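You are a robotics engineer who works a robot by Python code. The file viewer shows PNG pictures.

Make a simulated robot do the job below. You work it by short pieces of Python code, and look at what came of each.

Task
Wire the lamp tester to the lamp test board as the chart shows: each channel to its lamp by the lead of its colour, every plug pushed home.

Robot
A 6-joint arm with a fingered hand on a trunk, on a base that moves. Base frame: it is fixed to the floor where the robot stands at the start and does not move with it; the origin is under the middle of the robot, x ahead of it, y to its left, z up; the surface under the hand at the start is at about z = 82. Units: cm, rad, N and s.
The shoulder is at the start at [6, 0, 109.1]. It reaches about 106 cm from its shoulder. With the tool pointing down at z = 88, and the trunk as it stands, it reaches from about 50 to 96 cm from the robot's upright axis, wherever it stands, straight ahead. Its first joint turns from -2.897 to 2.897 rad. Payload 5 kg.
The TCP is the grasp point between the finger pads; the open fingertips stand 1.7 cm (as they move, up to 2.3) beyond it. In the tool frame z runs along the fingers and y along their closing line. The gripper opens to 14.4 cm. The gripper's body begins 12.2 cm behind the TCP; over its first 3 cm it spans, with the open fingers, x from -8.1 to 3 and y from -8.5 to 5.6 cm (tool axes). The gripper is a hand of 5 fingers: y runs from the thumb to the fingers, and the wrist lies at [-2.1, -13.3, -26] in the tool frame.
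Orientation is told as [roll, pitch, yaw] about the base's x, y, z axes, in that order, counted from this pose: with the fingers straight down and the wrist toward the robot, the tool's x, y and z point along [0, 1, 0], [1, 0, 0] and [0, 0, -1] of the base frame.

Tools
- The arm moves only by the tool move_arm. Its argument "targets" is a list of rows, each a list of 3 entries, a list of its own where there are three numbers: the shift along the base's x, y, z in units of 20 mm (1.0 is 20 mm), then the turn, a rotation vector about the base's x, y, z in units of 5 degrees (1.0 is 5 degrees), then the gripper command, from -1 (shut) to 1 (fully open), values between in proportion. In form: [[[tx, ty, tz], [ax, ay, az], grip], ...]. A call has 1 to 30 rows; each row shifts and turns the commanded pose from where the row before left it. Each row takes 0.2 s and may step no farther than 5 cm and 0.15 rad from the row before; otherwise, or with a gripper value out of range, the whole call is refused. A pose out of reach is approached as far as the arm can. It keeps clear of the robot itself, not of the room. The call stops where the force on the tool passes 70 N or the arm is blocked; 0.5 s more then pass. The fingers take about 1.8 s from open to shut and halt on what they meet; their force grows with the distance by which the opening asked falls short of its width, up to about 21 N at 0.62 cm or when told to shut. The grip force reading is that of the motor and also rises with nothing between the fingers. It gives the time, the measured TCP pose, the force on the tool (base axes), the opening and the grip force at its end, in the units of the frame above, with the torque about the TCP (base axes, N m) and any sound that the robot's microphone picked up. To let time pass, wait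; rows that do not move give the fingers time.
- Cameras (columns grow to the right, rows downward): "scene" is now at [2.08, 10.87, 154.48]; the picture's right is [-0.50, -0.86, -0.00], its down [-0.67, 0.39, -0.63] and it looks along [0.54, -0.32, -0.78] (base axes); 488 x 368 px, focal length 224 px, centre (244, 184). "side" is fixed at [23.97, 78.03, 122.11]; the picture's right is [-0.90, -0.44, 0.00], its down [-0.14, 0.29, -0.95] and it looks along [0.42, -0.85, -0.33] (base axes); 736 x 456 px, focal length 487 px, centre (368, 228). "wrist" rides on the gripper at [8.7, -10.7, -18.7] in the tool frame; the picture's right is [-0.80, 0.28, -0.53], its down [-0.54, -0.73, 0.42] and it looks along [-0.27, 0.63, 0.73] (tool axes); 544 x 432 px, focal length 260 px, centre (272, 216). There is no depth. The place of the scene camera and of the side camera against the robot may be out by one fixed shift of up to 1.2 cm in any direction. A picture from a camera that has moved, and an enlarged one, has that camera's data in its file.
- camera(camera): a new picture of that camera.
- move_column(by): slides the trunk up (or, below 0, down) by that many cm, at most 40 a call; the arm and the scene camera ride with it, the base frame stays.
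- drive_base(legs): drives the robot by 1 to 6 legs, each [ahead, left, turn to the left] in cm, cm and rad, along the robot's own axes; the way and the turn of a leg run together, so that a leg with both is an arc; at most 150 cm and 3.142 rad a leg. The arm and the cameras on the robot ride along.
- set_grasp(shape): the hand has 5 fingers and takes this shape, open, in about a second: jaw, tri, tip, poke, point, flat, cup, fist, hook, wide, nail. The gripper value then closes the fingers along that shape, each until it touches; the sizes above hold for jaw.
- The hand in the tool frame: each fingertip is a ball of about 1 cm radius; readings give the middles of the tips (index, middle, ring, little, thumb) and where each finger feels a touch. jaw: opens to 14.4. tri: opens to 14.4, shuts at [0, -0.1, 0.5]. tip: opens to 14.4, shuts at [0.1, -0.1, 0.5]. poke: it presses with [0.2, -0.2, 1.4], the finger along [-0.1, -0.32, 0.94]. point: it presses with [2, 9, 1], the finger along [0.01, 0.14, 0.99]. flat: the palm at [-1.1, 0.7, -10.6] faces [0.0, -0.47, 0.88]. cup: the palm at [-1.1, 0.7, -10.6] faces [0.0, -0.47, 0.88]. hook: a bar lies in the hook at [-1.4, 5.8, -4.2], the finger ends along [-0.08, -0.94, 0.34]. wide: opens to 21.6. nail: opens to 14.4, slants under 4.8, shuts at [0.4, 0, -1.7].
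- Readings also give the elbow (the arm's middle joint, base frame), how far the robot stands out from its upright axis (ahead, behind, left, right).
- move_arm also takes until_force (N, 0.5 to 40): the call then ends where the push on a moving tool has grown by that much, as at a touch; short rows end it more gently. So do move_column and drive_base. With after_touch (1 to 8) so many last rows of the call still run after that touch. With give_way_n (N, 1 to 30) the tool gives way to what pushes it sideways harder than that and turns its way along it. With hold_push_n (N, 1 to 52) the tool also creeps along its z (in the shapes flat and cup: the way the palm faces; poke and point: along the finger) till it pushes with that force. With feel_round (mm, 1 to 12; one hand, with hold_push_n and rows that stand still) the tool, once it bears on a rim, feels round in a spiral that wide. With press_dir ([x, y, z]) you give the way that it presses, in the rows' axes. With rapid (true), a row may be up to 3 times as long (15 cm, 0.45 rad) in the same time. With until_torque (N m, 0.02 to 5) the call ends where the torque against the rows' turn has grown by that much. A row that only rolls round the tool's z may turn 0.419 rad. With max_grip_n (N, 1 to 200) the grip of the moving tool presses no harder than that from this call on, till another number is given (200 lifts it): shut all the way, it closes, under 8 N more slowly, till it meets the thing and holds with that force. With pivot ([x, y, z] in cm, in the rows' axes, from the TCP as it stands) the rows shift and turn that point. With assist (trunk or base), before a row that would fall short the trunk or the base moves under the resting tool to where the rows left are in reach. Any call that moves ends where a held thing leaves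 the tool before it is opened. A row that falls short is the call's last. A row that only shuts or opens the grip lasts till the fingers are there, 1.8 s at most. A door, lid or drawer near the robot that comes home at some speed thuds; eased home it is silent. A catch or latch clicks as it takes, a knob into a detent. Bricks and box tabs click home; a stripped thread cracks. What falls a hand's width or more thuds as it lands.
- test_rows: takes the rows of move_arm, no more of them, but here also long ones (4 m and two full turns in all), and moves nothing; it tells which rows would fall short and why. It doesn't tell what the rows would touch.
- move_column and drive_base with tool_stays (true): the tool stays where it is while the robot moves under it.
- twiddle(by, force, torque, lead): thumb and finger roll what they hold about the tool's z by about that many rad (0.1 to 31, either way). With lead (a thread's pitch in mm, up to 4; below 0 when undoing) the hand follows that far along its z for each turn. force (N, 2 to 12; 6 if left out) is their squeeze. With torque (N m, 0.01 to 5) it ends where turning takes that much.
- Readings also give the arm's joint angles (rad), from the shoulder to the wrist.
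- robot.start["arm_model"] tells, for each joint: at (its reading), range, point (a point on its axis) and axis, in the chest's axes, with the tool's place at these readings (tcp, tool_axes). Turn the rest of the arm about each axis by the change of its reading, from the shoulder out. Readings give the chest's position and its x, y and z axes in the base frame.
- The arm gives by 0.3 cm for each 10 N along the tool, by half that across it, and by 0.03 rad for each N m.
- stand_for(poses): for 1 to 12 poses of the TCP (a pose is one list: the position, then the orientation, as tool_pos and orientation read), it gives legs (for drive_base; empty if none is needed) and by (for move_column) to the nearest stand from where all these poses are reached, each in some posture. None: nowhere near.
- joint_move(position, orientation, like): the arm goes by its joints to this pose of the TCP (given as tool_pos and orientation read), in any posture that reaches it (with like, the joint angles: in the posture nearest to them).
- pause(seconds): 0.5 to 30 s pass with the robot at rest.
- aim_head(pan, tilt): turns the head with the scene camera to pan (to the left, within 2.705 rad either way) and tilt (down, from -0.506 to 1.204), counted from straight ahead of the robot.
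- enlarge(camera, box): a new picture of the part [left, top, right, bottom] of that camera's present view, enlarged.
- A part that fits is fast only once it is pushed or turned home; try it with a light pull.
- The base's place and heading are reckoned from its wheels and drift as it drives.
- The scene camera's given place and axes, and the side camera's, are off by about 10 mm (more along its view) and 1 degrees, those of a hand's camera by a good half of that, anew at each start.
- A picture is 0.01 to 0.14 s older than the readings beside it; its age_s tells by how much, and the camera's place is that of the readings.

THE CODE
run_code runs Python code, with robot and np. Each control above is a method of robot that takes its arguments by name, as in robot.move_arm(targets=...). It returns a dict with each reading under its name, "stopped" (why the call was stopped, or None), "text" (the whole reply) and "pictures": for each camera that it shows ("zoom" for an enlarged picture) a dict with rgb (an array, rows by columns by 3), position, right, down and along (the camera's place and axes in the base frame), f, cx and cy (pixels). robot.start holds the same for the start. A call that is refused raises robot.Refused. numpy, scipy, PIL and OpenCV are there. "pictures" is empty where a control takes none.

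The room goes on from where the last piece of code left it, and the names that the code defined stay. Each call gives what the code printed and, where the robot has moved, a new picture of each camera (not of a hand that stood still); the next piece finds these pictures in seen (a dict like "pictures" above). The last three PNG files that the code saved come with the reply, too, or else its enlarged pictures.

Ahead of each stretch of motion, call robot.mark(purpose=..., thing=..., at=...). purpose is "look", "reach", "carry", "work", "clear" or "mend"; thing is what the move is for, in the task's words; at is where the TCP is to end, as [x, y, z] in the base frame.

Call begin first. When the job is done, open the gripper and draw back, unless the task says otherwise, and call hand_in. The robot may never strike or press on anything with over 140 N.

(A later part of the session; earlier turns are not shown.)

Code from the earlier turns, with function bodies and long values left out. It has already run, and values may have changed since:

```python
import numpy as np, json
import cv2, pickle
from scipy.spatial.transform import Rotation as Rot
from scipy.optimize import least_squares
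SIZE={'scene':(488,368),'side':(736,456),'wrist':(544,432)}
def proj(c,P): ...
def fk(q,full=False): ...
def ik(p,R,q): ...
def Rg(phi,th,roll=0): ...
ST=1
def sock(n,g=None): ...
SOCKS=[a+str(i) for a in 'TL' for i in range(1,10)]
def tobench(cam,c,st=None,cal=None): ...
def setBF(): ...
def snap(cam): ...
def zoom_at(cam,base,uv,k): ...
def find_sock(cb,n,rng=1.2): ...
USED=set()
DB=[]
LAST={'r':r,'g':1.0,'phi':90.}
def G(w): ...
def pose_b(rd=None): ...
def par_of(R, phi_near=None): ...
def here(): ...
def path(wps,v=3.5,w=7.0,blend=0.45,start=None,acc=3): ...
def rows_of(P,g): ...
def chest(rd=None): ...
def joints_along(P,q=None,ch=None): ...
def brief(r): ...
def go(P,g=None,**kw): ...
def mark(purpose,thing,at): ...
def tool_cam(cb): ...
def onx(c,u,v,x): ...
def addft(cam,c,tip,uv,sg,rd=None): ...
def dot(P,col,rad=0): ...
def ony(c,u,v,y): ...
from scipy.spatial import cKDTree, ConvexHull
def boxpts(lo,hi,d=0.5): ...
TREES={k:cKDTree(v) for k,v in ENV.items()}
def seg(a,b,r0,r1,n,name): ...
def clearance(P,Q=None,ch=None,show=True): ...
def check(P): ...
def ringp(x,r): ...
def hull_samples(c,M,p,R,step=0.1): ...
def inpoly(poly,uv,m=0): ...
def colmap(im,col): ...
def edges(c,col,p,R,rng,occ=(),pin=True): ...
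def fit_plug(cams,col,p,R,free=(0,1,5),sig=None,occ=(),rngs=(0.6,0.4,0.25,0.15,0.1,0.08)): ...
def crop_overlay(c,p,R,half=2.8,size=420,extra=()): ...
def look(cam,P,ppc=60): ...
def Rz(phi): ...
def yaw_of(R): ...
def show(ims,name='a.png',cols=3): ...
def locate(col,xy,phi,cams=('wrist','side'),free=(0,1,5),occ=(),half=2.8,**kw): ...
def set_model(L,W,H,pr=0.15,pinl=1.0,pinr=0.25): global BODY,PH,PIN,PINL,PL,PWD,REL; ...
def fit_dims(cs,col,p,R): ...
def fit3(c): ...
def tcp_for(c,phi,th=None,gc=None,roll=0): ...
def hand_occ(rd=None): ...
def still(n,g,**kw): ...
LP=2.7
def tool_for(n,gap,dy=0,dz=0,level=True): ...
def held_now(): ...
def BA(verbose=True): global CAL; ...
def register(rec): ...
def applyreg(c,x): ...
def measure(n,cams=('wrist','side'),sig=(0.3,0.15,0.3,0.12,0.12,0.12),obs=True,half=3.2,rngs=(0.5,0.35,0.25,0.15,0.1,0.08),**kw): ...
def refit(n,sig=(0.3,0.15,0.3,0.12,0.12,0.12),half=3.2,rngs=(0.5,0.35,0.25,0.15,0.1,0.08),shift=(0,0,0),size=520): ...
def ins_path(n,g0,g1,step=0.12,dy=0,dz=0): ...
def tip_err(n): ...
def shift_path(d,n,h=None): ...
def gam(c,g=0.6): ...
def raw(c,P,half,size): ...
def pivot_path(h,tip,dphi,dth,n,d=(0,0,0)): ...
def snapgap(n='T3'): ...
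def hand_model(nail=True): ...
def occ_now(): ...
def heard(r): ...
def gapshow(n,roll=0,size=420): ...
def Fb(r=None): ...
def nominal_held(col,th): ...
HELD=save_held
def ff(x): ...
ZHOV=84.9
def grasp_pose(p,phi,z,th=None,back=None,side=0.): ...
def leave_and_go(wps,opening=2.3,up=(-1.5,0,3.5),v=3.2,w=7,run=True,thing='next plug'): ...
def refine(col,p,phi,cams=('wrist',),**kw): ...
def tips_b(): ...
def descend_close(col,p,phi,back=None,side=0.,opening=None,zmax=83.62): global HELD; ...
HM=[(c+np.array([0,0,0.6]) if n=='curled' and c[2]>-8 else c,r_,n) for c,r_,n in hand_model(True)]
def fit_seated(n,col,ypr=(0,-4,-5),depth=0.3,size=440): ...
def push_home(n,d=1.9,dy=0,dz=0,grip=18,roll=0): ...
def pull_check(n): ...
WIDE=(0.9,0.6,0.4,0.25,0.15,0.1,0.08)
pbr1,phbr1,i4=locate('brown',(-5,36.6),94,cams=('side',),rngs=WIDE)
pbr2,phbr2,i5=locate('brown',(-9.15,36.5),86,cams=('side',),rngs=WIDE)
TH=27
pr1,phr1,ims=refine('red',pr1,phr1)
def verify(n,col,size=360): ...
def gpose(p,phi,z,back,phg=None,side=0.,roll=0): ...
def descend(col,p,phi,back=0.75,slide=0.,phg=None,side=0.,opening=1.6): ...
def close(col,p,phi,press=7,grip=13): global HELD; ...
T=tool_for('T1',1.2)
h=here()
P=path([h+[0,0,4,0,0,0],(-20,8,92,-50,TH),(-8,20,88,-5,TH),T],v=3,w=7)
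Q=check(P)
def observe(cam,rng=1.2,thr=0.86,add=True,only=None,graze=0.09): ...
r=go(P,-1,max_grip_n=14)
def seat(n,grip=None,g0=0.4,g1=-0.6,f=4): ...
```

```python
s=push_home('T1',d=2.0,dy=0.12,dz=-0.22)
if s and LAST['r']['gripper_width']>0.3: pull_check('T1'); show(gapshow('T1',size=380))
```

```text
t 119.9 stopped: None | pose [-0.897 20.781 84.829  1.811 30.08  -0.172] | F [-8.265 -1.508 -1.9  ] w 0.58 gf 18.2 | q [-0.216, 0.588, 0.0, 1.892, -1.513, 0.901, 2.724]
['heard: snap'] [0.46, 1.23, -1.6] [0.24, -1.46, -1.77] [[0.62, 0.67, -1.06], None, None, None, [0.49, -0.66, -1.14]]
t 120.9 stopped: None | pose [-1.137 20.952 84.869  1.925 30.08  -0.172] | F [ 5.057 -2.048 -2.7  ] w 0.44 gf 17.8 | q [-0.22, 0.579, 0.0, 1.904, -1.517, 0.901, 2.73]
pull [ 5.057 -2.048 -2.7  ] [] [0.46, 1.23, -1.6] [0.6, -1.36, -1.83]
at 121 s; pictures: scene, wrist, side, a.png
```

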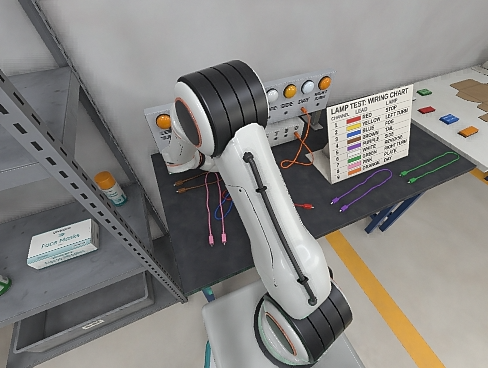

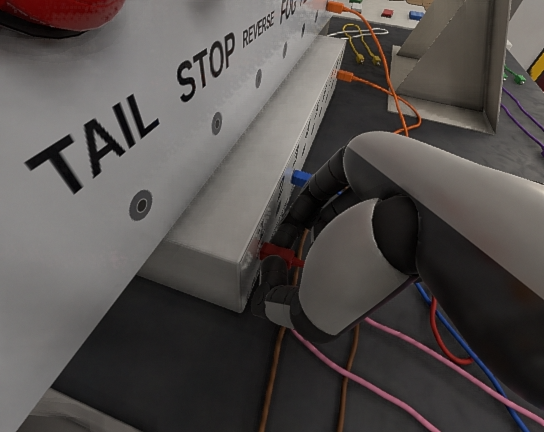

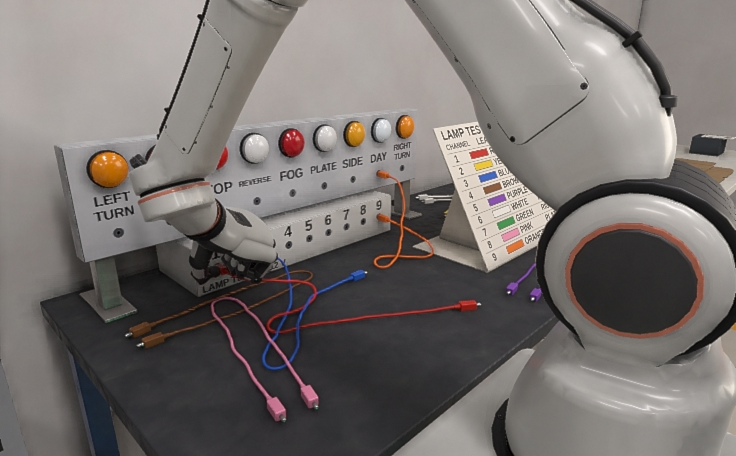

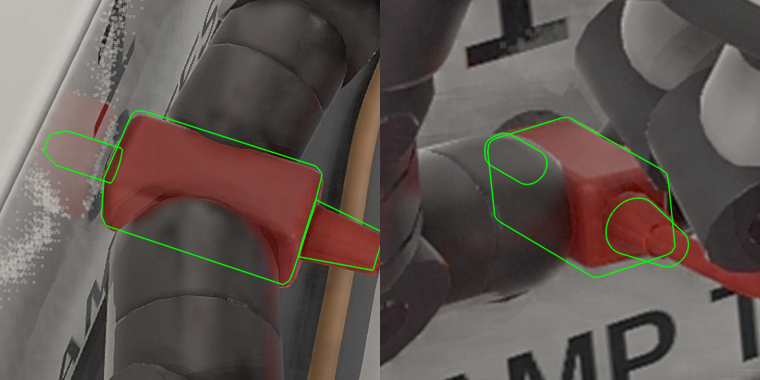

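```python
def ikb(a,q,ch=None):
    cp,cR=ch or chest(); return ik(cR.T@(np.array(a[:3])-cp),cR.T@Rg(*a[3:6]),q)
def ik_sign(a,q,sgn,ch=None):
    best=None
    for q5 in(-1.9,-1.3,-0.7):
        for q6 in(0.4,1.2):
            for q7 in(1.2,2.4):
                s=np.array(q,float); s[4:]=[q5,sgn*q6,q7]; qq,e=ikb(a,s,ch)
                if e<0.3 and qq[5]*sgn>0:
                    c=np.abs(qq[4:]-[-1.4,qq[5],2.0]).sum()
                    if best is None or c<best[0]: best=(c,qq)
    return None if best is None else best[1]
def through(P,sgn_end,i0=0,i1=None,ch=None):
    """keep the TCP path of P; let the wrist joints run evenly between rows i0 and i1, so the wrist passes its straight position smoothly"""
    cp,cR=ch or chest(); P=P.copy(); i1=len(P)-1 if i1 is None else (i1 if i1>0 else len(P)-1+i1)
    Qa,_=joints_along(P[:i0+1],ch=ch); qa=Qa[-1]; qb=ik_sign(P[i1],qa,sgn_end,ch)
    dr=np.r_[0,np.cumsum(np.linalg.norm(np.diff(P[i0:i1+1,3:],axis=0),axis=1)+1e-3)]; dr/=dr[-1]
    q=qa.copy(); Q=list(Qa)
    for i,t in zip(range(i0+1,i1+1),dr[1:]):
        w=qa[4:]+(qb[4:]-qa[4:])*t
        f=lambda x: fk(np.r_[x[0],x[1],0,x[2],w])[0]-cR.T@(P[i,:3]-cp)
        x=least_squares(f,q[[0,1,3]]).x; q=np.r_[x[0],x[1],0,x[2],w]; Q.append(q)
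        P[i,3:]=par_of(cR@fk(q)[1],P[i,3])
    if i1<len(P)-1: Q+=list(joints_along(P[i1+1:],q,ch)[0])
    Q=np.array(Q); rot=max(np.linalg.norm(Rot.from_matrix(Rg(*b[3:])@Rg(*a[3:]).T).as_rotvec()) for a,b in zip(P[:-1],P[1:]))
    print('rows',len(P)-1,'max dq',np.abs(np.diff(Q,axis=0)).max().round(2),'max turn',round(rot,3),'tilt',P[:,4].min().round(),P[:,4].max().round(),'roll',P[:,5].min().round(),P[:,5].max().round(),'q end',Q[-1]); clearance(P,Q,ch)
    return P,Q
def leave_path(wps,up=(-1.5,0,3.5),v=3.2,w=6.5):
    h=here(); pre=np.array([h,h+[0.1,0,0,0,0,0],h+[0.2,0,0.02,0,0,0],h+[0.2,0,0.15,0,0,0]])
    return np.vstack([pre[:-1],path([pre[-1]+np.r_[up,0,0,0]]+list(wps),start=pre[-1],v=v,w=w)])
q=np.array(LAST['r']['joint angles'])
for TH in(27,22):
  for p_,ph_ in((pbr1,96.5),(pbr1+[0,2,0],96.5),(pbr1+[0,2,0],85)):
    g=gpose(p_,ph_,83.3,0.75); qq=ik_sign(g,q,-1); print(TH,p_,ph_,qq,[x[:3] for x in clearance([g],[qq],show=False) if x[2]!='table'][:5])
TH=28
g1=gpose(pbr2,phbr2,ZHOV,2.6)
P=leave_path([(-9,27,91,45,TH),g1+[0,0,2.5,0,0,0],g1]); P,Q=through(P,-1,4,-2)
print(robot.test_rows(targets=rows_of(P,G(2)))['text'][:300])
show([np.zeros((8,8,3),np.uint8)])
```

```text
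27 [-4.914 36.708 82.6  ] 96.5 [ 0.029  0.608  0.     1.942 -1.303 -0.535  1.742] [(-0.1, 'palm', 'tester'), (1.1, 'curled', 'tester'), (2.2, 'index', 'legs'), (2.2, 'indextip', 'legs'), (3.6, 'curled', 'legs')]
27 [-4.914 38.708 82.6  ] 96.5 [-0.011  0.608  0.     1.942 -1.269 -0.51   1.727] [(1.9, 'palm', 'tester'), (2.2, 'index', 'legs'), (2.2, 'indextip', 'legs'), (3.1, 'curled', 'tester'), (3.4, 'curled', 'legs')]
27 [-4.914 38.708 82.6  ] 85 [-0.069  0.56   0.     2.034 -0.854 -0.379  1.445] [(2.0, 'palm', 'tester'), (2.3, 'index', 'legs'), (2.3, 'indextip', 'legs'), (3.1, 'curled', 'tester')]
22 [-4.914 36.708 82.6  ] 96.5 [-0.008  0.581  0.     1.953 -1.336 -0.428  1.699] [(0.4, 'palm', 'tester'), (1.5, 'curled', 'tester'), (2.2, 'index', 'legs'), (2.2, 'indextip', 'legs'), (3.8, 'curled', 'legs')]
22 [-4.914 38.708 82.6  ] 96.5 [-0.048  0.582  0.     1.951 -1.304 -0.401  1.686] [(2.2, 'index', 'legs'), (2.2, 'indextip', 'legs'), (2.4, 'palm', 'tester'), (3.5, 'curled', 'tester'), (3.6, 'curled', 'legs')]
22 [-4.914 38.708 82.6  ] 85 [-0.107  0.541  0.     2.026 -0.814 -0.264  1.33 ] [(2.3, 'index', 'legs'), (2.3, 'indextip', 'legs'), (2.4, 'palm', 'tester'), (3.4, 'curled', 'tester')]
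rows 20 max dq 0.1 max turn 0.116 tilt 25.0 31.0 roll -0.0 7.0 q end [ 0.035  0.455  0.     2.172 -0.963 -0.481  1.505]
clear: [(0.4, 'indextip', 'tester', 3), (0.5, 'thumbtip', 'tester', 3), (0.8, 'index', 'tester', 2), (1.0, 'thumb', 'tester', 3), (1.8, 'thumbtip', 'table', 20), (1.9, 'indextip', 'table', 20), (2.4, 'thumb', 'table', 20), (2.8, 'index', 'table', 20), (2.9, 'curled', 'tester', 3)]
every row is in reach
fingertips at the last pose, as now bent (base frame): [[79.5, 33.8, 85.1], [76.3, 30.1, 90.2], [75.0, 27.9, 90.0], [74.1, 26.2, 89.8], [77.0, 34.8, 85.3]]
at 121 s; pictures: scene, wrist, side, a.png
```

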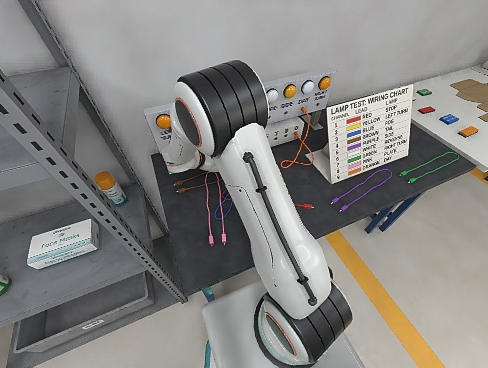

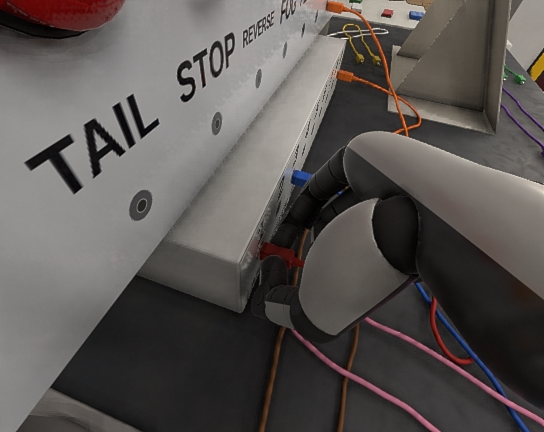

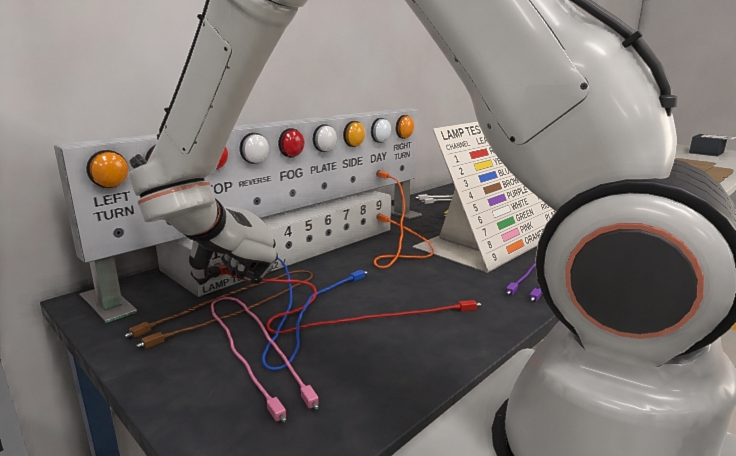

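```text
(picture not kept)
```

```python
def update_plugs(skip=()):
    pts=[boxpts(sock(n)+[-2.7,-0.62,-0.62],sock(n)+[0,0.62,0.62],0.25) for n in USED if n not in skip]+[sock(n)+ringp(x,0.3) for n in USED if n not in skip for x in(-3,-3.4,-3.8)]
    TREES['plugs']=cKDTree(np.vstack(pts))
update_plugs()
g=gpose(pbr2,phbr2,83.4,2.8); qq=ik_sign(g,q,-1); o=[x[:3] for x in clearance([g],[qq],show=False) if x[2]!='table']; print(o[:5])
if not o or o[0][0]>0.3:
    mark('reach','brown lead plug',P[-1]); r=go(P,G(2.0))
    pbr2,phbr2,ims=refine('brown',pbr2,phbr2)
    show([cv2.resize(ims[0],(360,360)),verify('L8','orange'),verify('T9','orange')])
```

```text
[(2.2, 'palm', 'plugs'), (3.1, 'curled', 'plugs')]
t 127.5 stopped: None | pose [-9.693 34.541 83.419 86.666 28.247 -0.057] | F [0.217 0.288 0.   ] w 2.08 gf 0.0 | q [0.035, 0.447, 0.0, 2.182, -0.962, -0.483, 1.506]
fit brown n [85] inl 0.93 moved [ 0.131 -0.016  0.003]
  -> [-9.155 36.678 82.6  ] 86.7
fit orange n [65] inl 0.57 moved [-0.096 -0.138 -0.022 -0.001]
L8 front face gap 0.1
fit orange n [62] inl 0.62 moved [-0.002 -0.101 -0.027 -0.023]
T9 front face gap 0.0
at 128 s; pictures: scene, wrist, side, a.png
```

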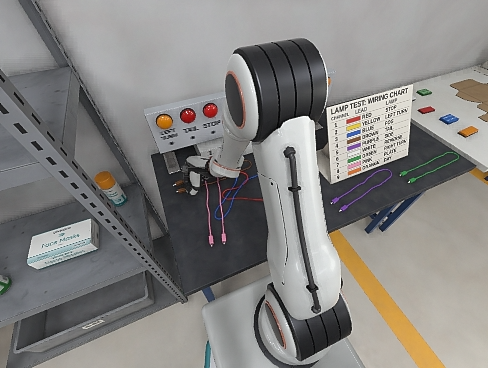

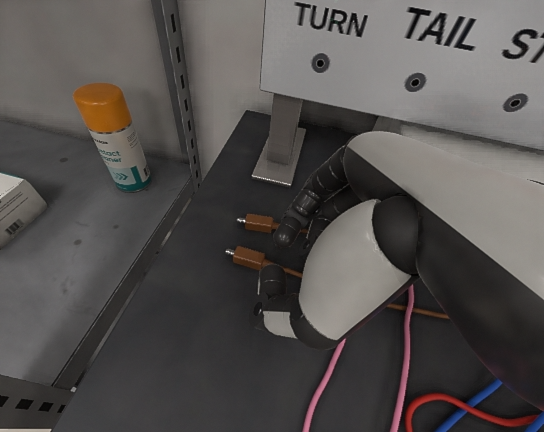

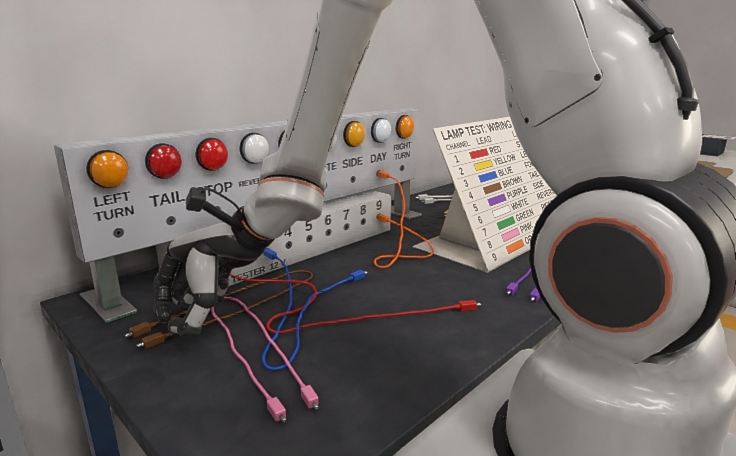

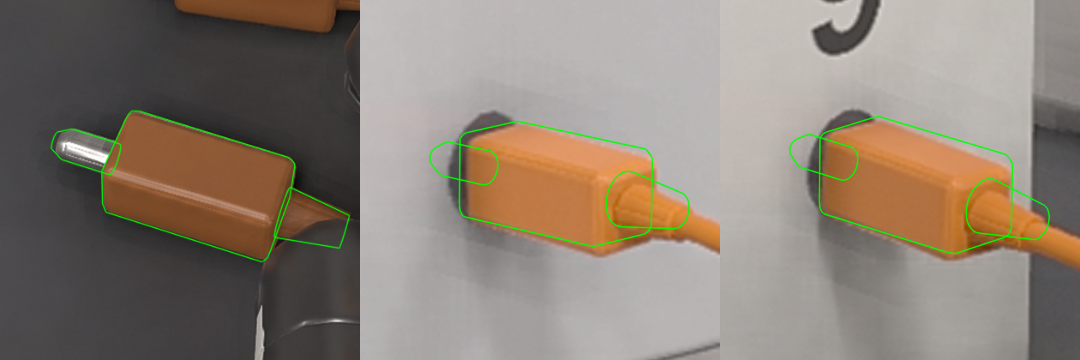

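```python
def slide_in(col,p,phi,back0,back=0.65,phg=None,side=-0.05,opening=1.9):
    P=path([gpose(p,phi,83.5,back0,phg,side),gpose(p,phi,83.42,back0-0.2,phg,side),gpose(p,phi,83.42,back,phg,side)],v=0.55,w=2,acc=2,blend=0.25)
    mark('reach',col+' lead plug',P[-1])
    g=LAST['g'] if abs(G(opening)-LAST['g'])<0.042 else G(opening)
    r=go(P,g,until_force=7); t=tips_b(); print('tips z',t[:,2],'behind centre',((np.array(p)-t.mean(0))@Rz(phi))[:2],'touch',r.get('touch'))
    return t[:,2].mean()<83.6 and not r['stopped']
if slide_in('brown',pbr2,phbr2,2.4): print(close('brown',pbr2,phbr2))
else: show([raw(look('wrist',pbr2,45),pbr2,5,500)])
```

```text
t 129.6 stopped: None | pose [-9.023 36.565 81.799 86.379 28.247 -0.057] | F [1.043 0.046 0.6  ] w 2.08 gf 0.1 | q [-0.014, 0.497, 0.0, 2.159, -0.836, -0.478, 1.414]
tips z [83.404 83.484] behind centre [0.603 0.12 ] touch None
t 131.8 stopped: None | pose [-9.009 36.496 81.419 86.494 28.132 -0.172] | F [-0.024 -0.538  6.1  ] w 0.95 gf 12.8 | q [-0.012, 0.51, 0.0, 2.155, -0.819, -0.485, 1.395]
tips z [83.122 83.3  ] [0.48, 1.35, -1.67] [0.41, -1.59, -1.92] touch [[0.13, 0.78, -1.41], None, None, None, [0.1, -1.14, -1.45]]
fit brown n [66] inl 0.91 moved [ 0.004 -0.039 -0.054 -0.008]
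pc [ 0.723 -0.114 -0.976] ypr in hand [-0.283  0.121 -2.917] grip behind centre 0.63
True
at 132 s; pictures: scene, wrist, side, a.png
```

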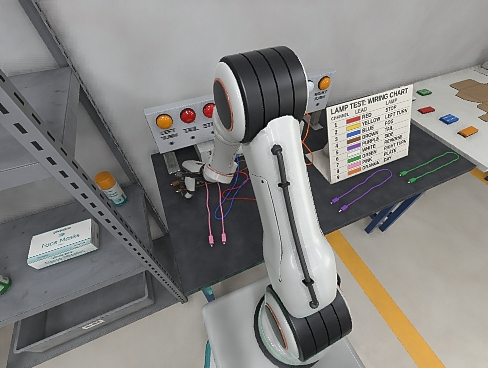

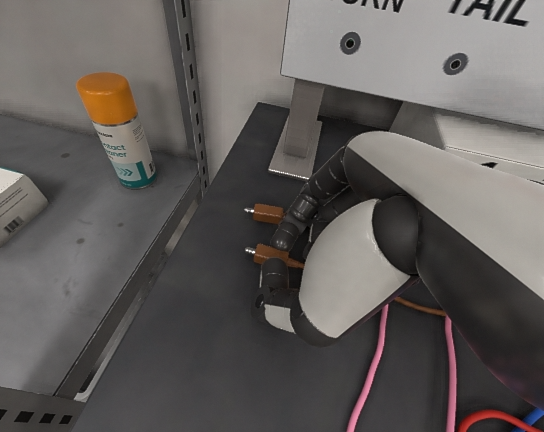

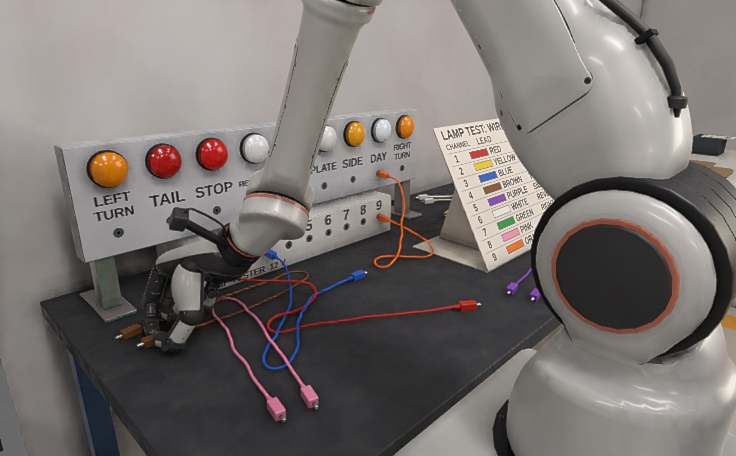

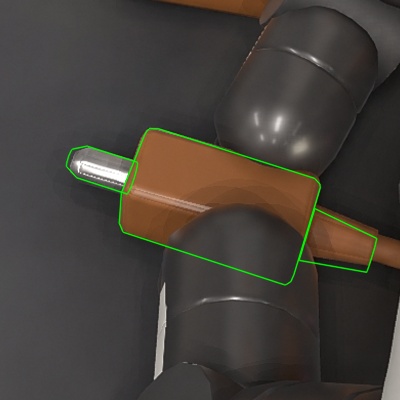

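```python
ROLL=0
def tool_for(n,gap,dy=0,dz=0):
    a=HELD['Rc'][:,0]; phi,th=least_squares(lambda x:(Rg(x[0],x[1],ROLL)@a)[1:],[0,TH]).x
    R=Rg(phi,th,ROLL); tip=HELD['pc']+a*(LP/2+PINL)
    return np.r_[sock(n)+[-gap,dy,dz]-R@tip,phi,th,ROLL]
HM=[(np.array([0.1,-4.62,-2.4]) if np.allclose(c,[0.3,-4.7,-2.6]) else c,r_,n) for c,r_,n in HM]
for ROLL in(0,8,12):
    T=tool_for('T4',-1.3); print(ROLL,[x[:3] for x in clearance([T],[ik_sign(T,q,1)],show=False)][:6])
ROLL=11
T=tool_for('T4',1.2,dz=0.25); h=here()
P=path([h+[0,0,4,0,0,0],(-16,27,93,55,TH,3),(-10,9,91,5,TH,ROLL),T],v=3,w=6.5); P,Q=through(P,1,3,-3)
```

```text
0 [(-0.9, 'thumb', 'plugs'), (-0.9, 'thumbtip', 'plugs'), (0.7, 'indextip', 'tester'), (0.7, 'thumbtip', 'tester'), (1.0, 'thumb', 'tester'), (1.1, 'index', 'tester')]
8 [(-0.3, 'thumb', 'plugs'), (-0.2, 'thumbtip', 'plugs'), (0.7, 'indextip', 'tester'), (0.7, 'thumbtip', 'tester'), (1.0, 'thumb', 'tester'), (1.1, 'index', 'tester')]
12 [(0.0, 'thumb', 'plugs'), (0.1, 'thumbtip', 'plugs'), (0.7, 'indextip', 'tester'), (0.7, 'thumbtip', 'tester'), (1.0, 'thumb', 'tester'), (1.1, 'index', 'tester')]
rows 19 max dq 0.09 max turn 0.114 tilt 28.0 29.0 roll -0.0 11.0 q end [ 0.177  0.48   0.     1.971 -1.29   0.497  2.5  ]
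clear: [(-0.0, 'thumbtip', 'table', 0), (0.1, 'indextip', 'table', 0), (0.3, 'thumb', 'table', 0), (0.9, 'thumb', 'plugs', 19), (1.0, 'index', 'table', 0), (1.0, 'thumbtip', 'plugs', 19), (1.2, 'curled', 'table', 0), (3.2, 'indextip', 'tester', 19), (3.2, 'thumbtip', 'tester', 19)]
at 132 s; pictures: none, as the robot has not moved
```

```python
ROLL=15
T=tool_for('T4',1.2,dz=0.25); h=here()
P=path([h+[0,0,4,0,0,0],(-16,27,93,55,TH,3),(-10,9,91,5,TH,ROLL),T],v=3,w=6.5); P,Q=through(P,1,3,-3)
mark('carry','brown lead plug to channel 4',T)
r=go(P,-1); print(r['fingertips'][0],r['fingertips'][4],r.get('touch'))
if not r['stopped']: measure('T4',size=420)
```

```text
rows 19 max dq 0.09 max turn 0.114 tilt 28.0 30.0 roll -0.0 15.0 q end [ 0.21   0.474  0.     1.961 -1.114  0.437  2.363]
clear: [(-0.0, 'thumbtip', 'table', 0), (0.1, 'indextip', 'table', 0), (0.3, 'thumb', 'table', 0), (1.0, 'index', 'table', 0), (1.2, 'curled', 'table', 0), (1.2, 'thumb', 'plugs', 19), (1.2, 'thumbtip', 'plugs', 19), (3.2, 'indextip', 'tester', 19), (3.2, 'thumbtip', 'tester', 19)]
t 136.4 stopped: None | pose [-3.739  5.374 85.099  0.206 27.846 15.298] | F [ 0.571 -0.118  0.1  ] w 0.73 gf 5.5 | q [0.209, 0.476, 0.0, 1.96, -1.1, 0.436, 2.349]
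[0.53, 1.28, -1.53] [0.54, -1.69, -1.77] [[0.49, 0.61, -1.59], None, None, None, [0.46, -0.73, -1.69]]
wrist sees ['T2', 'T4', 'T5', 'T6', 'T7', 'T8', 'L4', 'L5', 'L6']
reg [-0.055 -0.08   0.057 -0.001 -0.001 -0.001]
fit brown n [65, 24] inl 0.96 moved [ 0.012 -0.097 -0.011  0.046  0.032 -0.035]
tip - socket [-1.196 -0.184 -0.25 ] yaw,pitch(down),roll [-1.542  2.575 14.967] pc [ 0.73  -0.017 -0.965]
at 136 s; pictures: scene, wrist, side, a.png
```

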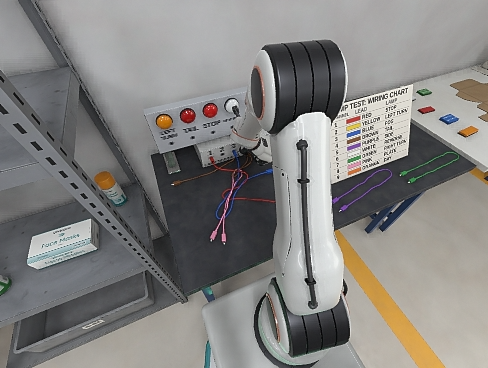

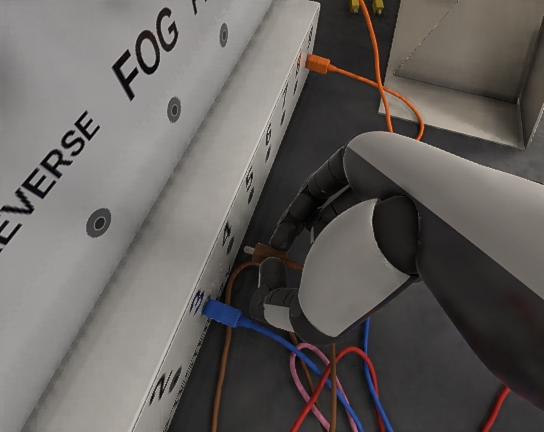

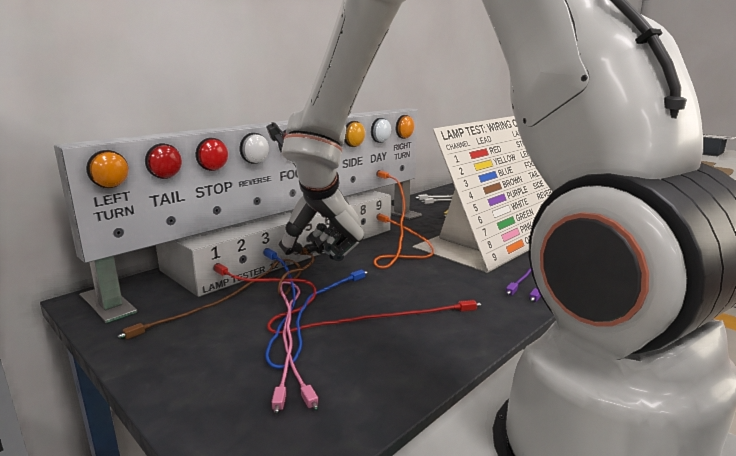

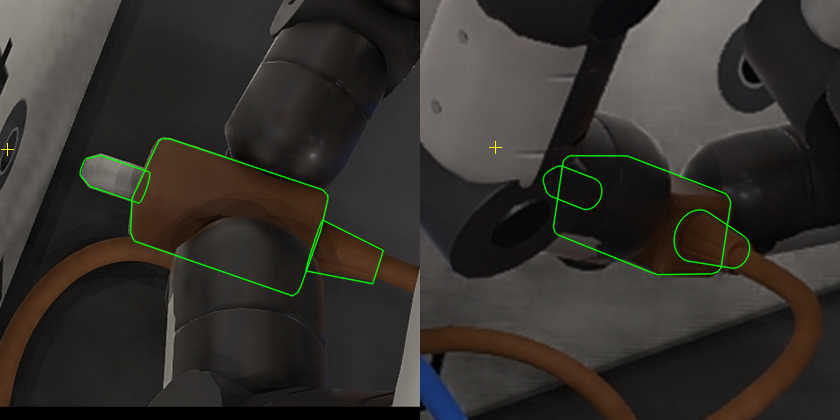

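```python
DB.append(LAST['rec'])
e=seat('T4',grip=18)
```

```text
t 139.2 stopped: stopped in row 10: the force on the tool changed by as much as was asked; the commanded pose now lies on the row's line, as far along as the tool got | pose [-2.14   5.435 85.349  2.441 30.711 14.897] | F [-1.945 -1.103  0.9  ] w 0.77 gf 17.2 | q [0.211, 0.497, 0.0, 1.948, -1.201, 0.384, 2.466]
tip by arm [ 0.358 -0.052  0.124] [0.48, 1.36, -1.57] [0.4, -1.56, -1.79] [[0.29, 0.68, -1.34], None, None, None, [0.2, -0.76, -1.43]]
wrist sees ['T2', 'T5', 'T6', 'T7', 'T8', 'L4', 'L5', 'L6']
reg [ 0.038  0.05   0.028  0.001 -0.001  0.002]
fit brown n [54, 21] inl 0.89 moved [-0.07  -0.002 -0.133 -0.048  0.036 -0.009]
tip - socket [ 0.287 -0.022 -0.092] yaw,pitch(down),roll [-0.093  1.901 11.897] pc [ 0.604 -0.017 -0.885]
at 139 s; pictures: scene, wrist, side, a.png
```

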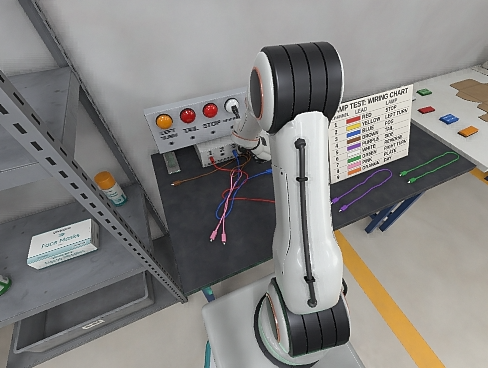

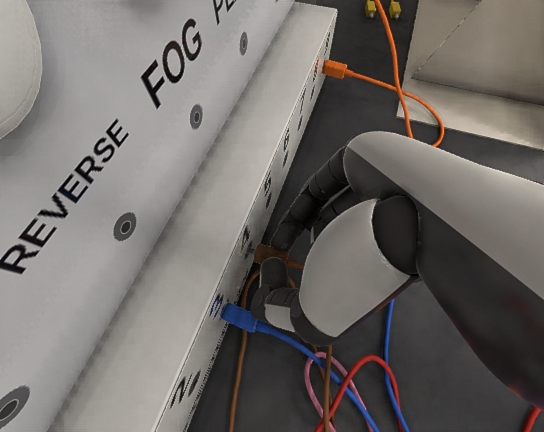

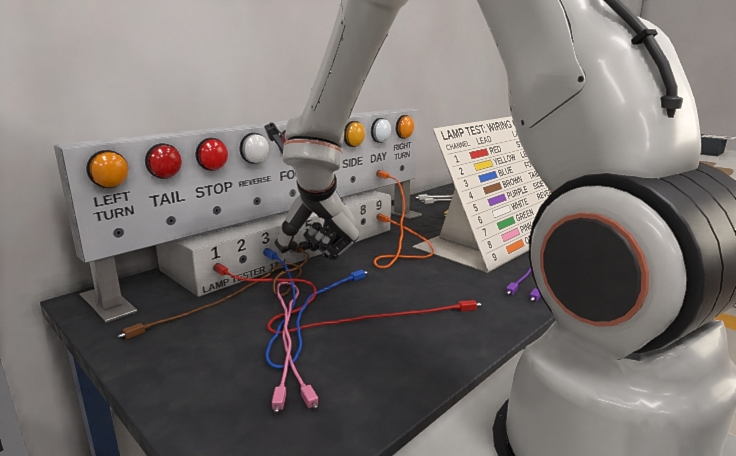

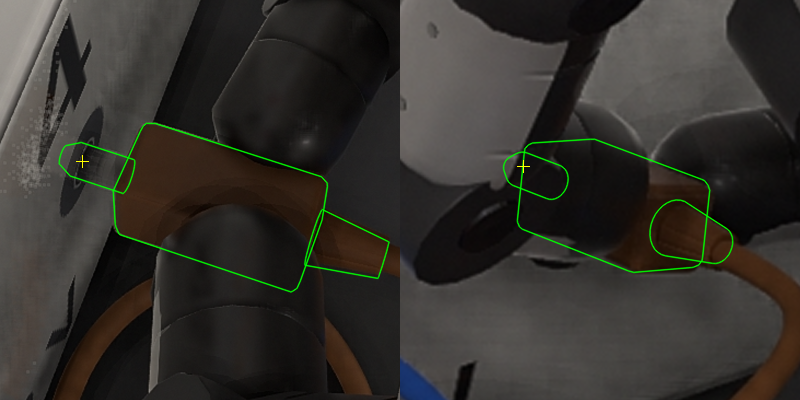

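```python
def finish(n,d=1.8,dy=0.12,dz=-0.2):
    s=push_home(n,d=d,dy=dy,dz=dz)
    r=LAST['r']
    if not s and not r['stopped'] and r['gripper_width']>0.4 and Fb()[0]>-20:
        r=go(shift_path([0.5,0,0],2),until_force=10); s=bool(heard(r)); print(heard(r),r['fingertips'][0],r['fingertips'][4])
    if s and r['gripper_width']>0.25: pull_check(n); update_plugs()
    return s
s=finish('T4'); ims=gapshow('T4',size=360)
pbr1,phbr1,i4=locate('brown',(-5,38.0),96,cams=('side',),rngs=WIDE)
show(ims+[cv2.resize(i4[0],(360,360))])
```

```text
t 141.0 stopped: None | pose [-0.731  5.587 84.889  2.498 30.481 14.725] | F [-9.047  0.126 -1.1  ] w 0.65 gf 18.8 | q [0.202, 0.534, 0.0, 1.899, -1.183, 0.4, 2.442]
['heard: snap'] [0.51, 1.22, -1.72] [0.36, -1.44, -1.85] [[0.5, 0.5, -1.2], None, None, None, [0.48, -0.79, -1.25]]
t 141.9 stopped: None | pose [-0.89   5.828 84.929  2.785 30.596 14.668] | F [ 5.404  0.297 -3.4  ] w 0.55 gf 18.4 | q [0.202, 0.524, 0.0, 1.913, -1.197, 0.394, 2.454]
pull [ 5.404  0.297 -3.4  ] [] [0.48, 1.16, -1.6] [0.48, -1.5, -1.81]
fit brown n [93] inl 0.97 moved [-0.516 -0.358 -0.111]
  -> [-4.59  37.524 82.6  ] 89.6
at 142 s; pictures: scene, wrist, side, a.png
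```

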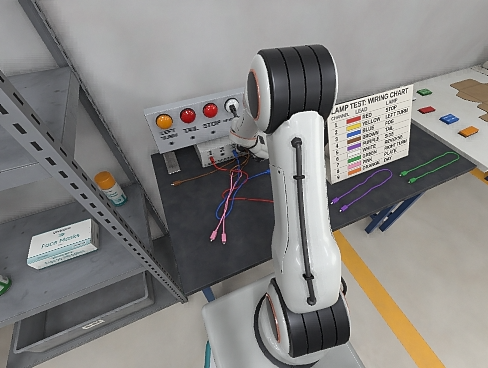

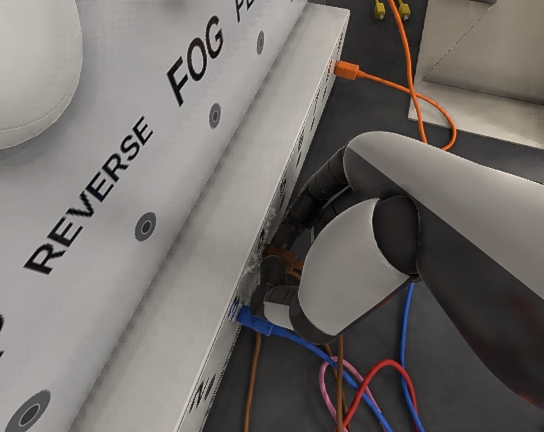

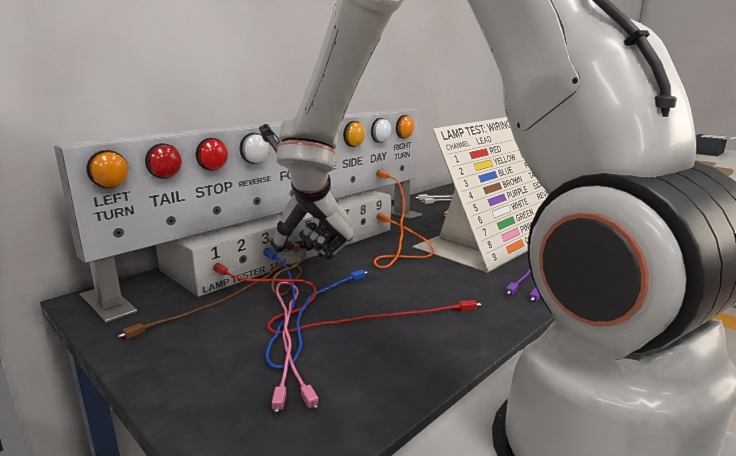

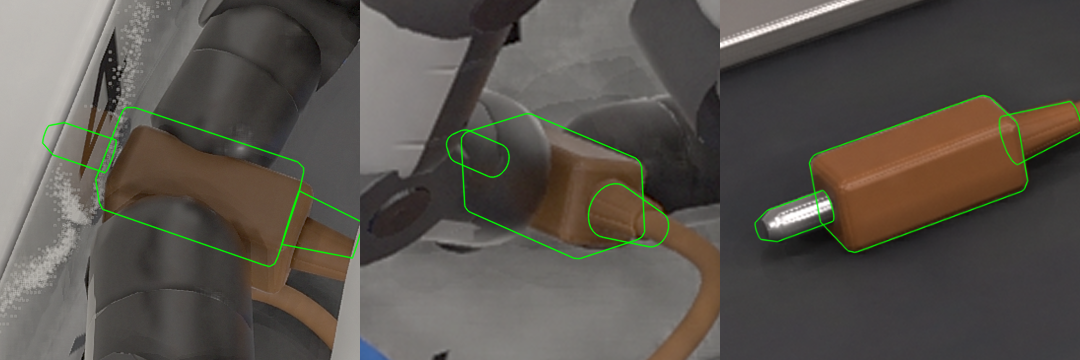

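```python
q=np.array(LAST['r']['joint angles']); ROLL=0
for TH in(26,23):
  for phg in(89.6,83):
    g=gpose(pbr1,phbr1,83.2,0.7,phg); qq=ik_sign(g,q,-1); print(TH,phg,qq,[x[:3] for x in clearance([g],[qq],show=False) if x[2]!='table'][:5])
TH=24; phg=86
g1=gpose(pbr1,phbr1,ZHOV,0.7,phg)
P=leave_path([(-10,22,94,35,TH),(-7,36,89,80,TH),g1]); P,Q=through(P,-1,4,-1)
```

```text
26 89.6 [-0.03   0.578  0.     1.994 -1.075 -0.414  1.581] [(0.7, 'palm', 'tester'), (1.8, 'curled', 'tester'), (1.9, 'index', 'legs'), (1.9, 'indextip', 'legs'), (3.6, 'curled', 'legs')]
26 83 [-0.066  0.556  0.     2.037 -0.793 -0.347  1.383] [(1.2, 'palm', 'tester'), (2.0, 'index', 'legs'), (2.0, 'indextip', 'legs'), (2.1, 'curled', 'tester'), (3.6, 'palm', 'plugs')]
23 89.6 [-0.053  0.565  0.     1.994 -1.082 -0.347  1.543] [(1.0, 'palm', 'tester'), (1.9, 'index', 'legs'), (1.9, 'indextip', 'legs'), (2.1, 'curled', 'tester'), (3.7, 'curled', 'legs')]
23 83 [-0.089  0.545  0.     2.031 -0.761 -0.277  1.306] [(1.4, 'palm', 'tester'), (2.0, 'index', 'legs'), (2.0, 'indextip', 'legs'), (2.3, 'curled', 'tester'), (3.9, 'curled', 'legs')]
rows 21 max dq 0.09 max turn 0.115 tilt 24.0 32.0 roll -1.0 15.0 q end [-0.065  0.519  0.     2.021 -1.033 -0.31   1.548]
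clear: [(-0.2, 'indextip', 'plugs', 4), (-0.2, 'thumb', 'plugs', 0), (-0.1, 'thumbtip', 'plugs', 1), (0.1, 'indextip', 'tester', 2), (0.3, 'thumbtip', 'tester', 3), (0.5, 'curled', 'plugs', 0), (0.5, 'index', 'tester', 2), (0.7, 'thumb', 'tester', 2), (1.0, 'palm', 'tester', 21)]
at 142 s; pictures: none, as the robot has not moved
```

```python
mark('reach','brown lead, second plug',P[-1]); r=go(P,G(1.9))
pbr1,phbr1,ims=refine('brown',pbr1,phbr1)
show([cv2.resize(ims[0],(360,360)),verify('T4','brown'),verify('T3','blue')])
```

```text
t 148.3 stopped: None | pose [-4.87  37.019 83.369 85.635 24.007  0.344] | F [0.283 0.099 0.2  ] w 1.94 gf 0.0 | q [-0.059, 0.513, 0.0, 2.028, -1.051, -0.309, 1.566]
fit brown n [69] inl 0.94 moved [ 0.066  0.097 -0.01 ]
  -> [-4.686 37.591 82.6  ] 89.0
fit brown n [63] inl 0.96 moved [ 0.028  0.394  0.011 -0.085]
T4 front face gap -0.02
fit blue n [60] inl 0.56 moved [-0.031 -0.056 -0.004 -0.007]
T3 front face gap 0.03
at 148 s; pictures: scene, wrist, side, a.png
```

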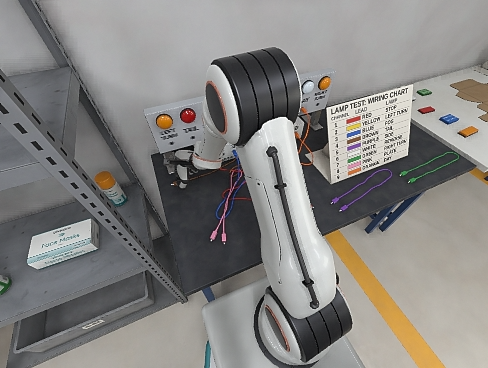

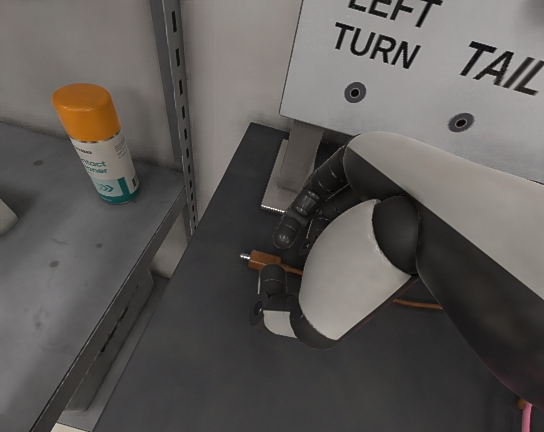

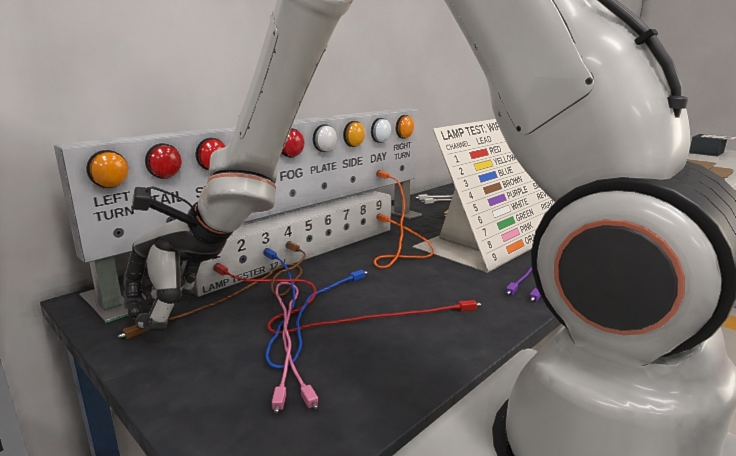

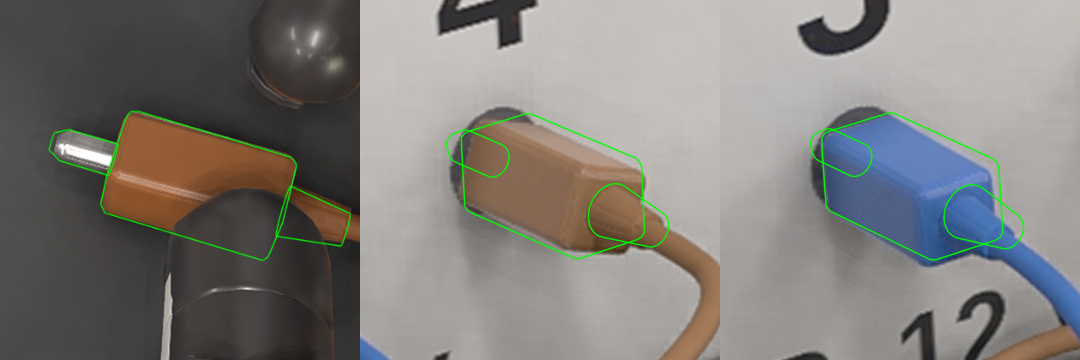

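```python
def down(col,p,phi,back=0.75,phg=None,side=-0.05):
    g=gpose(p,phi,83.42,back,phg,side); mark('reach',col+' lead plug',g); h=here(); mid=g.copy(); mid[2]=h[2]-0.55*(h[2]-g[2])
    r=go(path([mid,g],v=0.55,w=2,acc=2,blend=0.25),until_force=6)
    t=tips_b(); print('tips z',t[:,2],'behind centre',((np.array(p)-t.mean(0))@Rz(phi))[:2],'touch',r.get('touch'))
    return t[:,2].mean()<83.6 and not r['stopped'] and not r.get('touch')
if down('brown',pbr1,phbr1,0.8,phg) and close('brown',pbr1,phbr1):
    T=tool_for('L2',1.2,dz=0.3); h=here()
    P=path([h+[-0.3,0,3.5,0,0,0],(-9,34,92,55,TH),(-4,27,94.5,8,TH),T],v=3,w=6.5); P,Q=through(P,1,3,-3)
    clearance([tool_for('L2',-1.7)],Q[-1:])
else: show([raw(look('wrist',pbr1,45),pbr1,5,500)])
```

```text
t 149.7 stopped: None | pose [-4.686 37.221 81.679 86.15  23.778 -0.172] | F [ 0.103 -0.599  0.1  ] w 1.94 gf 0.1 | q [-0.063, 0.55, 0.0, 2.021, -0.932, -0.328, 1.445]
tips z [83.365 83.446] behind centre [ 0.712 -0.081] touch None
t 151.2 stopped: None | pose [-4.689 37.167 81.369 86.15  23.778 -0.172] | F [-0.836 -1.245  5.3  ] w 1.15 gf 13.2 | q [-0.063, 0.562, 0.0, 2.016, -0.908, -0.332, 1.422]
tips z [83.001 83.296] [0.43, 1.37, -1.59] [0.39, -1.69, -1.94] touch [[0.22, 0.71, -1.37], None, None, None, [-0.01, -1.52, -1.26]]
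fit brown n [72] inl 0.82 moved [ 0.188  0.067 -0.097  0.026]
pc [ 1.061 -0.099 -0.901] ypr in hand [ 4.368 -0.162 -5.41 ] grip behind centre 0.94
rows 17 max dq 0.17 max turn 0.13 tilt 21.0 24.0 roll -0.0 4.0 q end [-0.299  0.561  0.     1.607 -1.232  1.267  2.22 ]
clear: [(-0.1, 'thumbtip', 'table', 0), (0.0, 'indextip', 'table', 0), (0.3, 'thumb', 'table', 0), (1.0, 'index', 'table', 0), (1.1, 'palm', 'tester', 0), (1.6, 'curled', 'table', 0), (1.9, 'index', 'legs', 0), (1.9, 'indextip', 'legs', 0), (2.1, 'curled', 'tester', 0)]
clear: [(0.4, 'thumbtip', 'board', 0), (0.5, 'thumb', 'board', 0), (0.7, 'indextip', 'board', 0), (0.8, 'palm', 'lamps', 0), (1.3, 'index', 'board', 0), (1.5, 'thumb', 'lamps', 0), (2.3, 'index', 'lamps', 0), (2.9, 'palm', 'board', 0), (3.1, 'camera', 'board', 0)]
at 151 s; pictures: scene, wrist, side, a.png
```

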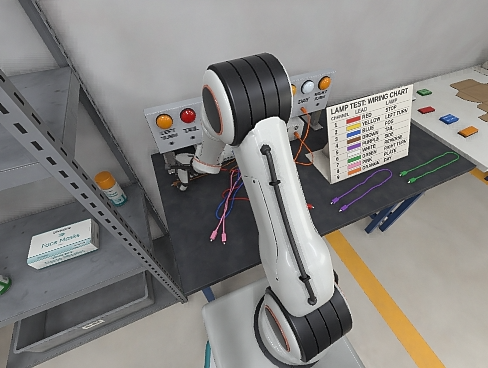

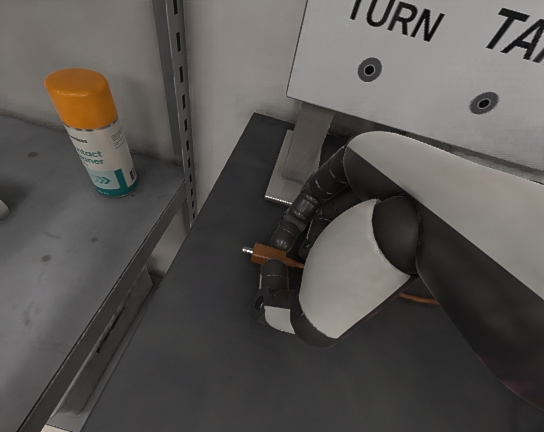

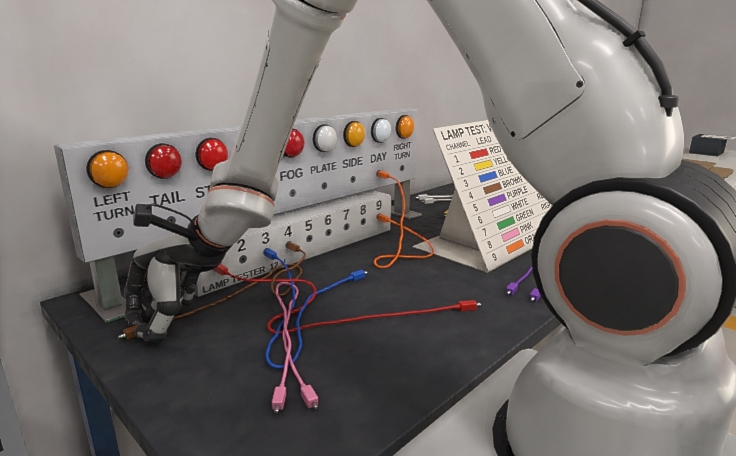

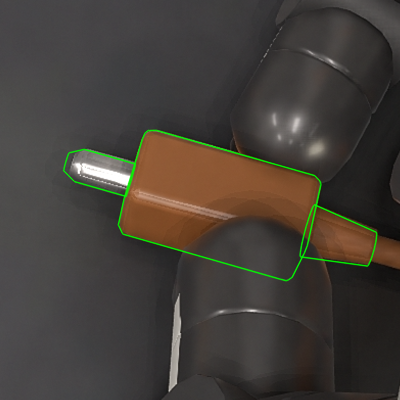

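```python
mark('carry','brown lead plug to TAIL',T)
r=go(P,-1); print(r['fingertips'][0],r['fingertips'][4],r.get('touch'))
if not r['stopped']: measure('L2',size=420)
```

```text
t 155.8 stopped: None | pose [ 0.848 25.733 93.849 -4.091 24.122 -0.344] | F [ 0.217  0.288 -0.4  ] w 0.75 gf 5.7 | q [-0.302, 0.559, 0.0, 1.616, -1.241, 1.258, 2.234]
[0.36, 1.27, -1.58] [0.45, -1.65, -1.82] [[0.37, 0.6, -1.63], None, None, None, [0.34, -0.61, -1.67]]
wrist sees []
reg [0. 0. 0. 0. 0. 0.]
fit brown n [61, 26] inl 0.85 moved [-0.189 -0.192 -0.065  0.029  0.101 -0.097]
tip - socket [-1.406 -0.425 -0.253] yaw,pitch(down),roll [-5.788  5.021 -4.378] pc [ 0.883  0.113 -0.928]
at 156 s; pictures: scene, wrist, side, a.png
```

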